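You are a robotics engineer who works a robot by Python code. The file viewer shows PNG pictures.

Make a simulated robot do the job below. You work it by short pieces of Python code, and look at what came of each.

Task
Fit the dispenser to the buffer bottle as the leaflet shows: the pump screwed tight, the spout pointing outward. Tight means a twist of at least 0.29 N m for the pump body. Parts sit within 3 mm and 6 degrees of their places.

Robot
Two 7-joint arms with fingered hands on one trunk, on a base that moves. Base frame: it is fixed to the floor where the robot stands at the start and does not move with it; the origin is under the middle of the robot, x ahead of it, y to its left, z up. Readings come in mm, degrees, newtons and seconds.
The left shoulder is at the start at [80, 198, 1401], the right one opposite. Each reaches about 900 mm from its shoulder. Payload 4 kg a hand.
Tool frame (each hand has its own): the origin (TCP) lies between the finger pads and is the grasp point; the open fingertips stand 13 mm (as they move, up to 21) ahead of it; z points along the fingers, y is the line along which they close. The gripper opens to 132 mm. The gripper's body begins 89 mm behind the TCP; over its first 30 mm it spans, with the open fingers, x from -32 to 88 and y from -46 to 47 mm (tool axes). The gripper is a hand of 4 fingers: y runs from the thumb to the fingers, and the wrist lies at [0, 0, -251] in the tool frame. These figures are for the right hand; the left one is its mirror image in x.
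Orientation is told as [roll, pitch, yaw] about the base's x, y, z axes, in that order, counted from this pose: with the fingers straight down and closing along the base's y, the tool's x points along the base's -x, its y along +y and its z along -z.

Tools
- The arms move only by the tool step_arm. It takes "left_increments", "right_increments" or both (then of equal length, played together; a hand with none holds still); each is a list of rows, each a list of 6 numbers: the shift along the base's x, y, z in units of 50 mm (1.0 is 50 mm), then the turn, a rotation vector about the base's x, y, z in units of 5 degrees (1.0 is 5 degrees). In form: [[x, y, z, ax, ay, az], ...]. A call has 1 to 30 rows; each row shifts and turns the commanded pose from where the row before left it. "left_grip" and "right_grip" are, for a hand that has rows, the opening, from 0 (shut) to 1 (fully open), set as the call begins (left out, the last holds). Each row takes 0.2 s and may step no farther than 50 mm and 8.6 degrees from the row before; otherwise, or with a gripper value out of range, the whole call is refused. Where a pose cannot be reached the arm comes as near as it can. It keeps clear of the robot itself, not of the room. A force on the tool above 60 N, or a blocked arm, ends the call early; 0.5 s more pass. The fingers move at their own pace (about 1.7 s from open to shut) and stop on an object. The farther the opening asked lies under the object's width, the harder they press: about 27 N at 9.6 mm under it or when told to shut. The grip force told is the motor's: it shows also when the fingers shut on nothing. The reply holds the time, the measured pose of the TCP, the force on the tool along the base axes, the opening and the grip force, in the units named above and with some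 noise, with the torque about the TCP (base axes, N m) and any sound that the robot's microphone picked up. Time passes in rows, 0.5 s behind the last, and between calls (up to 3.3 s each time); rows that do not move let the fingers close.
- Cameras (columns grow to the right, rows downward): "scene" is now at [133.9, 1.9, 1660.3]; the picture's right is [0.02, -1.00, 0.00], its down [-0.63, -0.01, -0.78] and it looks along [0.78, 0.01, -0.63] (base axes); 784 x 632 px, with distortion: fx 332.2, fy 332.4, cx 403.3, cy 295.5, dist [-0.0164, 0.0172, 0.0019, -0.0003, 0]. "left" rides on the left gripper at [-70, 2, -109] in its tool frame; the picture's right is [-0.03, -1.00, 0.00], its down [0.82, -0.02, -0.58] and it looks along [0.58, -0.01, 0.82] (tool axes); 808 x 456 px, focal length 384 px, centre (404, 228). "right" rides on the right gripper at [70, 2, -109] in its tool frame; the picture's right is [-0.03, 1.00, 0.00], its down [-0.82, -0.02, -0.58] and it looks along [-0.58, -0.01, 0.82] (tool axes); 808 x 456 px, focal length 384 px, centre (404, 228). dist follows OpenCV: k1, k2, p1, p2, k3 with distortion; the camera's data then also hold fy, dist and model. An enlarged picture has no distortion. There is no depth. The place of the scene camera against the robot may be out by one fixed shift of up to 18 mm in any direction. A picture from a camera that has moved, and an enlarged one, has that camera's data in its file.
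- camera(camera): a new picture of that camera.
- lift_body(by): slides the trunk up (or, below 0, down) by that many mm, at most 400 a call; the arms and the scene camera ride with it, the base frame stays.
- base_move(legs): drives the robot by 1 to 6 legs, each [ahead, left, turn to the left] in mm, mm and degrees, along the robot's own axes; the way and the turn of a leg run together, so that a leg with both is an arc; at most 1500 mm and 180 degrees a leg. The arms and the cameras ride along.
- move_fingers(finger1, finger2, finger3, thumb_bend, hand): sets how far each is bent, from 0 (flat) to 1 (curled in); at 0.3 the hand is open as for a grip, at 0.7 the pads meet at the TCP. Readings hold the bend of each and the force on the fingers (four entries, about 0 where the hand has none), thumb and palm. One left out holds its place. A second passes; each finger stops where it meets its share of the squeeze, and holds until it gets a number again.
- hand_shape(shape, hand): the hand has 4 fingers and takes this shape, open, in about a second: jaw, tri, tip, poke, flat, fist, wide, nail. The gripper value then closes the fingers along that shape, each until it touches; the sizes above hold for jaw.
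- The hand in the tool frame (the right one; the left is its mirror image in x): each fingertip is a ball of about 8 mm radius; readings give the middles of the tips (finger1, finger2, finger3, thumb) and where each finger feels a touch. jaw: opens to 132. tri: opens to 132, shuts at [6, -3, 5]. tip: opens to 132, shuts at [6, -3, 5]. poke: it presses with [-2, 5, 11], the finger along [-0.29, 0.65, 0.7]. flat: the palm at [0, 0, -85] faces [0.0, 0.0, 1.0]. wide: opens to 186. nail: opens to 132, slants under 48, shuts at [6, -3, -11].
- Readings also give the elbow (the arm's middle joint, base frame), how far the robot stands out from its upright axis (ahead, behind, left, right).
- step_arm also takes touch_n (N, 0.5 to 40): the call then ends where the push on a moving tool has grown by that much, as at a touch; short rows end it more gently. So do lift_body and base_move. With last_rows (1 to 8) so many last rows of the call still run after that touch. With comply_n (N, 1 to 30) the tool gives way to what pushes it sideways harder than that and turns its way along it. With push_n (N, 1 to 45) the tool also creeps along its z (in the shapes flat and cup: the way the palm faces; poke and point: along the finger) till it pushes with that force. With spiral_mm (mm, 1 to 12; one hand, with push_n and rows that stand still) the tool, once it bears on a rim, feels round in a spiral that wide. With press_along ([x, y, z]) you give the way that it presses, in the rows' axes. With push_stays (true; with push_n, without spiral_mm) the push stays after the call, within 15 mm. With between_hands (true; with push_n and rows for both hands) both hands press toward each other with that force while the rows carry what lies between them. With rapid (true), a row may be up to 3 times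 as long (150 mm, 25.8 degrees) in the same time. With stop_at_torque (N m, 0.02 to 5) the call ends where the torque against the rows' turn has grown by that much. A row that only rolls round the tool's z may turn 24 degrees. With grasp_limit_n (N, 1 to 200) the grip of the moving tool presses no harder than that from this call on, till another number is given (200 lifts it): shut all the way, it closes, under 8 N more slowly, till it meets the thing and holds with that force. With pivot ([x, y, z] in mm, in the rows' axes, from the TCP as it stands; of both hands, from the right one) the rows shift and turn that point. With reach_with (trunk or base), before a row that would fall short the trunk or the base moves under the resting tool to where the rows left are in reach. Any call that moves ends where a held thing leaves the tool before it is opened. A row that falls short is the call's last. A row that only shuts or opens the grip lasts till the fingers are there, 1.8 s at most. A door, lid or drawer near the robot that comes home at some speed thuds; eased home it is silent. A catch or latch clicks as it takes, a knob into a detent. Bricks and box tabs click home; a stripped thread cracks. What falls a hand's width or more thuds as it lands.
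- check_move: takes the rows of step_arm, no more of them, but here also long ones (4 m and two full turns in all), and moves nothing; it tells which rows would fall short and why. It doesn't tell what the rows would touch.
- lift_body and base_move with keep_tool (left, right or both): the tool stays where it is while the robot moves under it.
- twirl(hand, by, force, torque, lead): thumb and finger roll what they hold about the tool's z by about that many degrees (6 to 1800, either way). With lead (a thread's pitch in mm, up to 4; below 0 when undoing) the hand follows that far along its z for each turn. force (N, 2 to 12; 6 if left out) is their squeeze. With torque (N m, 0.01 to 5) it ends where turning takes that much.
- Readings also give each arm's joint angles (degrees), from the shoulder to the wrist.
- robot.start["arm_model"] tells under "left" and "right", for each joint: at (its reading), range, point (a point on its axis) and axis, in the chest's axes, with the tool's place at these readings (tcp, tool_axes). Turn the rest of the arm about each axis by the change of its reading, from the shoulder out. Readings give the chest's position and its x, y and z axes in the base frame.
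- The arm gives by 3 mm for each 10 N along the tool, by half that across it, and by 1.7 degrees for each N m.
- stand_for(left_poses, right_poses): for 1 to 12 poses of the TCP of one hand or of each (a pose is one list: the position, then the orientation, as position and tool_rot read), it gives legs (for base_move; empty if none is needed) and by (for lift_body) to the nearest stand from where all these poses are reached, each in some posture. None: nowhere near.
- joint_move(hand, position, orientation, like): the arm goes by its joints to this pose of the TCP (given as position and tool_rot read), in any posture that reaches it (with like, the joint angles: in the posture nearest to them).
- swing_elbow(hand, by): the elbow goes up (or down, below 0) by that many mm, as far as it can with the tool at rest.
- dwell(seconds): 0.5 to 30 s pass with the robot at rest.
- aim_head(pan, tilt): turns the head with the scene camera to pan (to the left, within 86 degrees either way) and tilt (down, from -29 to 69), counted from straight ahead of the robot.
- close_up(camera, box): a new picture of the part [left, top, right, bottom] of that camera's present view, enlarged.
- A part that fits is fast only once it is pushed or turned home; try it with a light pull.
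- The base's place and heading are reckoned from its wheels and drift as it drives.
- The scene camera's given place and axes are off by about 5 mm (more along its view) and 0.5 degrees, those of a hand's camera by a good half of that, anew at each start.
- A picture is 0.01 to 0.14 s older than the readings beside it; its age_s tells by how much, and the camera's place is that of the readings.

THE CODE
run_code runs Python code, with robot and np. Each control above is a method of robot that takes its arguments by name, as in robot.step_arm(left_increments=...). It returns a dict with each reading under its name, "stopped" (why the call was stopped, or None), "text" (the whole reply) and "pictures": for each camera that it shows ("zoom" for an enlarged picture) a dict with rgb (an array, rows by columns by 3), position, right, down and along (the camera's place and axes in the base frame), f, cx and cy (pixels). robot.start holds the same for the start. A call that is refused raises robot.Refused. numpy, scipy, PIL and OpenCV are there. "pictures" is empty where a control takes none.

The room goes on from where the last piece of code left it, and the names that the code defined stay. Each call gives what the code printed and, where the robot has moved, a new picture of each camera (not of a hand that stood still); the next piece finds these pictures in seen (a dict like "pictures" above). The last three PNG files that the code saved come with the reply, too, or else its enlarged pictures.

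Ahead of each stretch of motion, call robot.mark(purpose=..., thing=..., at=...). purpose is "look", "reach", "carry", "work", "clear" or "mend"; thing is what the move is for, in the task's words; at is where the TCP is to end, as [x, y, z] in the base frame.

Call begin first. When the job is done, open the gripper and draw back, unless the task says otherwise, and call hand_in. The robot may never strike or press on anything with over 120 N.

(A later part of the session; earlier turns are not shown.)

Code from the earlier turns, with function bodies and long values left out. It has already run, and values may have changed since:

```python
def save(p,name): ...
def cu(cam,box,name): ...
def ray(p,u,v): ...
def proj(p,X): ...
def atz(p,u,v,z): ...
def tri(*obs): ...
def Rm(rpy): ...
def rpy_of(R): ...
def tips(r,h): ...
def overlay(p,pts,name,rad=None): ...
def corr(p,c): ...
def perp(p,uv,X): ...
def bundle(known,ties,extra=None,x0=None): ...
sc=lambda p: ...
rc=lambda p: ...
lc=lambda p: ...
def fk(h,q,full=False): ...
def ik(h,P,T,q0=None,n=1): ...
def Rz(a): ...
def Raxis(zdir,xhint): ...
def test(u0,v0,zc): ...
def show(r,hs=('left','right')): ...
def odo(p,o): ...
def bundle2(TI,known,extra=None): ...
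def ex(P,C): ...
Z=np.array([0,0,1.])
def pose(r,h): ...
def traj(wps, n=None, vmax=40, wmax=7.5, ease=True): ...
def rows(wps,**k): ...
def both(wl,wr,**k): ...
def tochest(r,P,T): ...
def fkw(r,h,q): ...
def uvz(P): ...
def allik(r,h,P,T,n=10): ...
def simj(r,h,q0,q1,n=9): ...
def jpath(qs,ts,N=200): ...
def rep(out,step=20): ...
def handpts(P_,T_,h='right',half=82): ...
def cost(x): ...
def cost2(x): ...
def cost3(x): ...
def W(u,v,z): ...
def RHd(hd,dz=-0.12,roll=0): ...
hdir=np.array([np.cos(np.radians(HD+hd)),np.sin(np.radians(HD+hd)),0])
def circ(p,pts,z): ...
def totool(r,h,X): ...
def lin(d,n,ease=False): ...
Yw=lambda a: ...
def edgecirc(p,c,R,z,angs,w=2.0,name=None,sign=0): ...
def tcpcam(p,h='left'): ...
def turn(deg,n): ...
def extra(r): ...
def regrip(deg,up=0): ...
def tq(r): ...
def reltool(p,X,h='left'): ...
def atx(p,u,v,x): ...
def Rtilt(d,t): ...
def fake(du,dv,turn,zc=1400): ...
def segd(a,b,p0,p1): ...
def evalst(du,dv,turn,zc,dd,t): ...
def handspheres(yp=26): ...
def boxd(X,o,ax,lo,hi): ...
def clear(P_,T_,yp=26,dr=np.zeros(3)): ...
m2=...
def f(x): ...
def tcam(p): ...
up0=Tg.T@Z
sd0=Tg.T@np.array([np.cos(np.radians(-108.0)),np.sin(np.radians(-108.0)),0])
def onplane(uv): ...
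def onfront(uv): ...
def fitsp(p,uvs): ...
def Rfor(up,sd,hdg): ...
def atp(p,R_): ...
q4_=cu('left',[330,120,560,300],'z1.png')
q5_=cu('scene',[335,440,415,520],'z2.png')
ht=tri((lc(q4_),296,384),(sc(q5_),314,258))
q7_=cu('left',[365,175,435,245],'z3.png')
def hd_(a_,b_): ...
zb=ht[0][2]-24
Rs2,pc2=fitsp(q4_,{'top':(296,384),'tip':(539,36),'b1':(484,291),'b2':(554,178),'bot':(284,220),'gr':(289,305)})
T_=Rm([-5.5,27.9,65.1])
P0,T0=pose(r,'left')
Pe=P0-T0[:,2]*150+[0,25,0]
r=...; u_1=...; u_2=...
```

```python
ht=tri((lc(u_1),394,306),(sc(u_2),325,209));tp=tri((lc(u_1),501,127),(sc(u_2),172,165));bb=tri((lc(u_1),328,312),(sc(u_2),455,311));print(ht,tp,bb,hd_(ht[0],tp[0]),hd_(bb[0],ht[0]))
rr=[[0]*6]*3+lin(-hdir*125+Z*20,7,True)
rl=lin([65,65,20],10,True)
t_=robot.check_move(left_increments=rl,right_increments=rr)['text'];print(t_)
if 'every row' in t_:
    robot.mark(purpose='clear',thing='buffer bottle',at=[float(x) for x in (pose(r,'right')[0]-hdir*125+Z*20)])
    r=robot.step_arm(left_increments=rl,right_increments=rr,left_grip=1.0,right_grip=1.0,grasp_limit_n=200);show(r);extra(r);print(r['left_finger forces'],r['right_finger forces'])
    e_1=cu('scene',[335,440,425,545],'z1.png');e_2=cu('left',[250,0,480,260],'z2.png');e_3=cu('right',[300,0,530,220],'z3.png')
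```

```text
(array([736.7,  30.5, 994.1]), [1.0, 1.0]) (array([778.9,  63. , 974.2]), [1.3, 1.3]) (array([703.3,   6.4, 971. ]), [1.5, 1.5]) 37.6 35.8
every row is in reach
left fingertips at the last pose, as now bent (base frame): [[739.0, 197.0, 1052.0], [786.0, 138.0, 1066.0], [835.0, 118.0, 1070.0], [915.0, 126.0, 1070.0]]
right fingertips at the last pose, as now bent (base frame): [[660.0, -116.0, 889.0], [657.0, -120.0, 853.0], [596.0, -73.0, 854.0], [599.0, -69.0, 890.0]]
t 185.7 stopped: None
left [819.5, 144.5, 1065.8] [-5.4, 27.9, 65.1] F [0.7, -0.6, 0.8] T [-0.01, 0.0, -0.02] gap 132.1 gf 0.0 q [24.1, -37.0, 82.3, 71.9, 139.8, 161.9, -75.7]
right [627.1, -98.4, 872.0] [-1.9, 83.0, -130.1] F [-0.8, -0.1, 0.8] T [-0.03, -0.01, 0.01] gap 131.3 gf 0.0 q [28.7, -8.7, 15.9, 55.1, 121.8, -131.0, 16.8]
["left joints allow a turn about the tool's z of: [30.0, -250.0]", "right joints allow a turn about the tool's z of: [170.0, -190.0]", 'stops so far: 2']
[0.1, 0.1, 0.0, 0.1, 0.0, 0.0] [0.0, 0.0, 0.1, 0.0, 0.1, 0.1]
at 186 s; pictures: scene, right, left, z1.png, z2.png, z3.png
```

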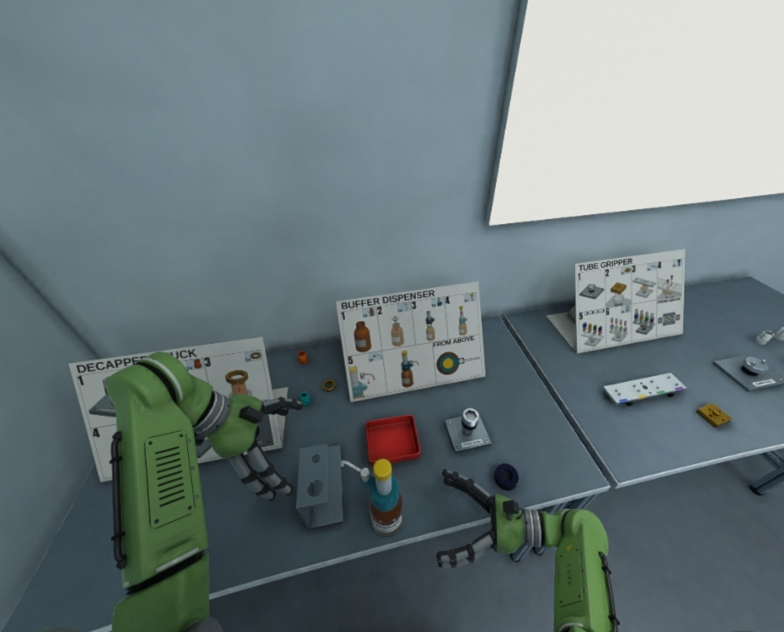

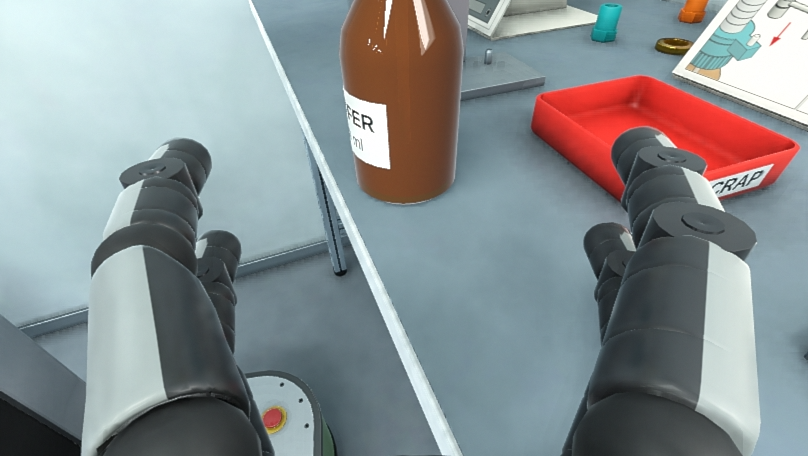

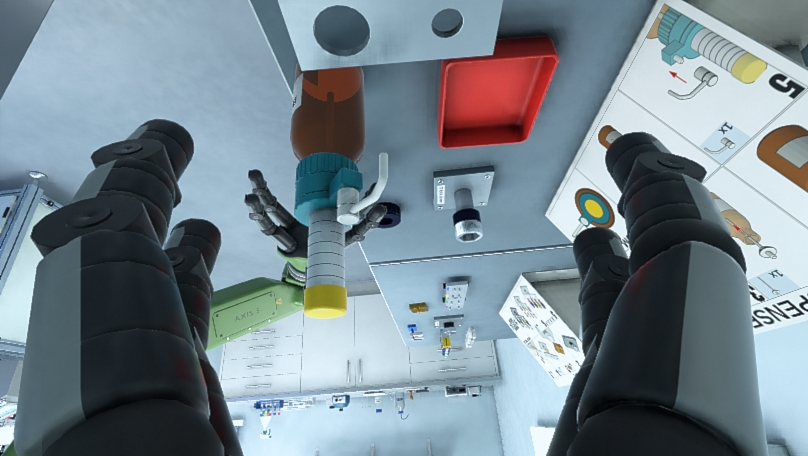

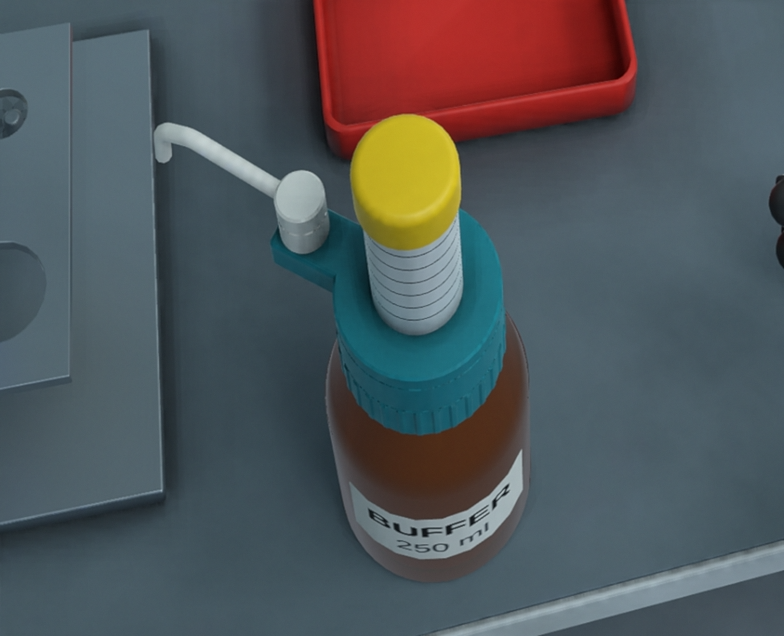

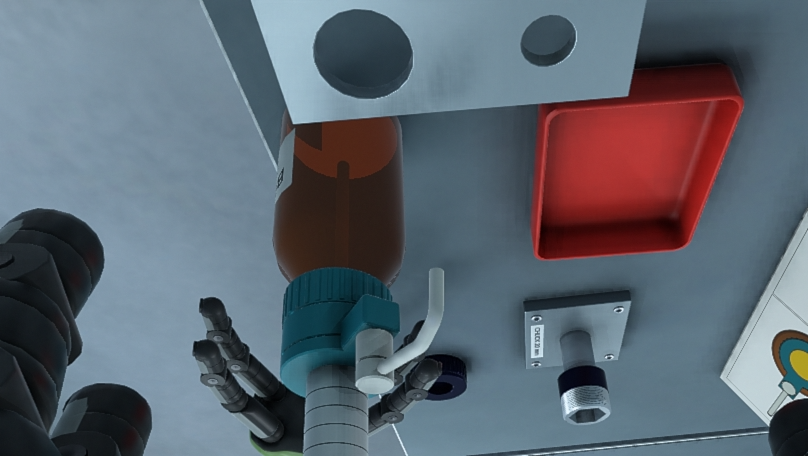

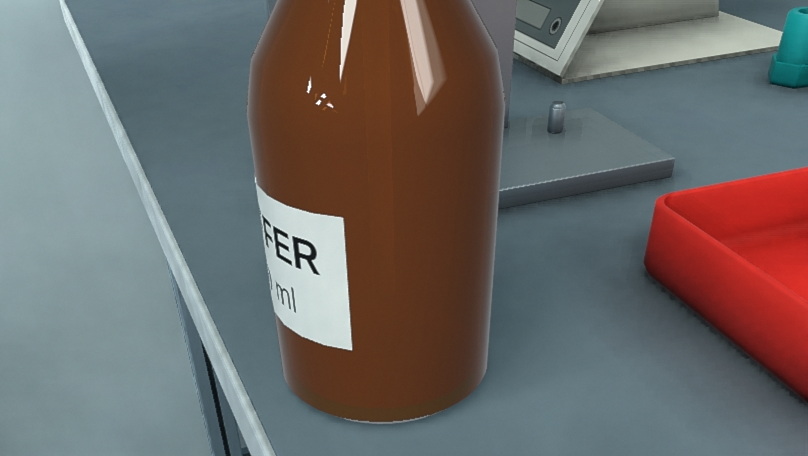

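Request:
hand_in()

```text
Handed in.
```

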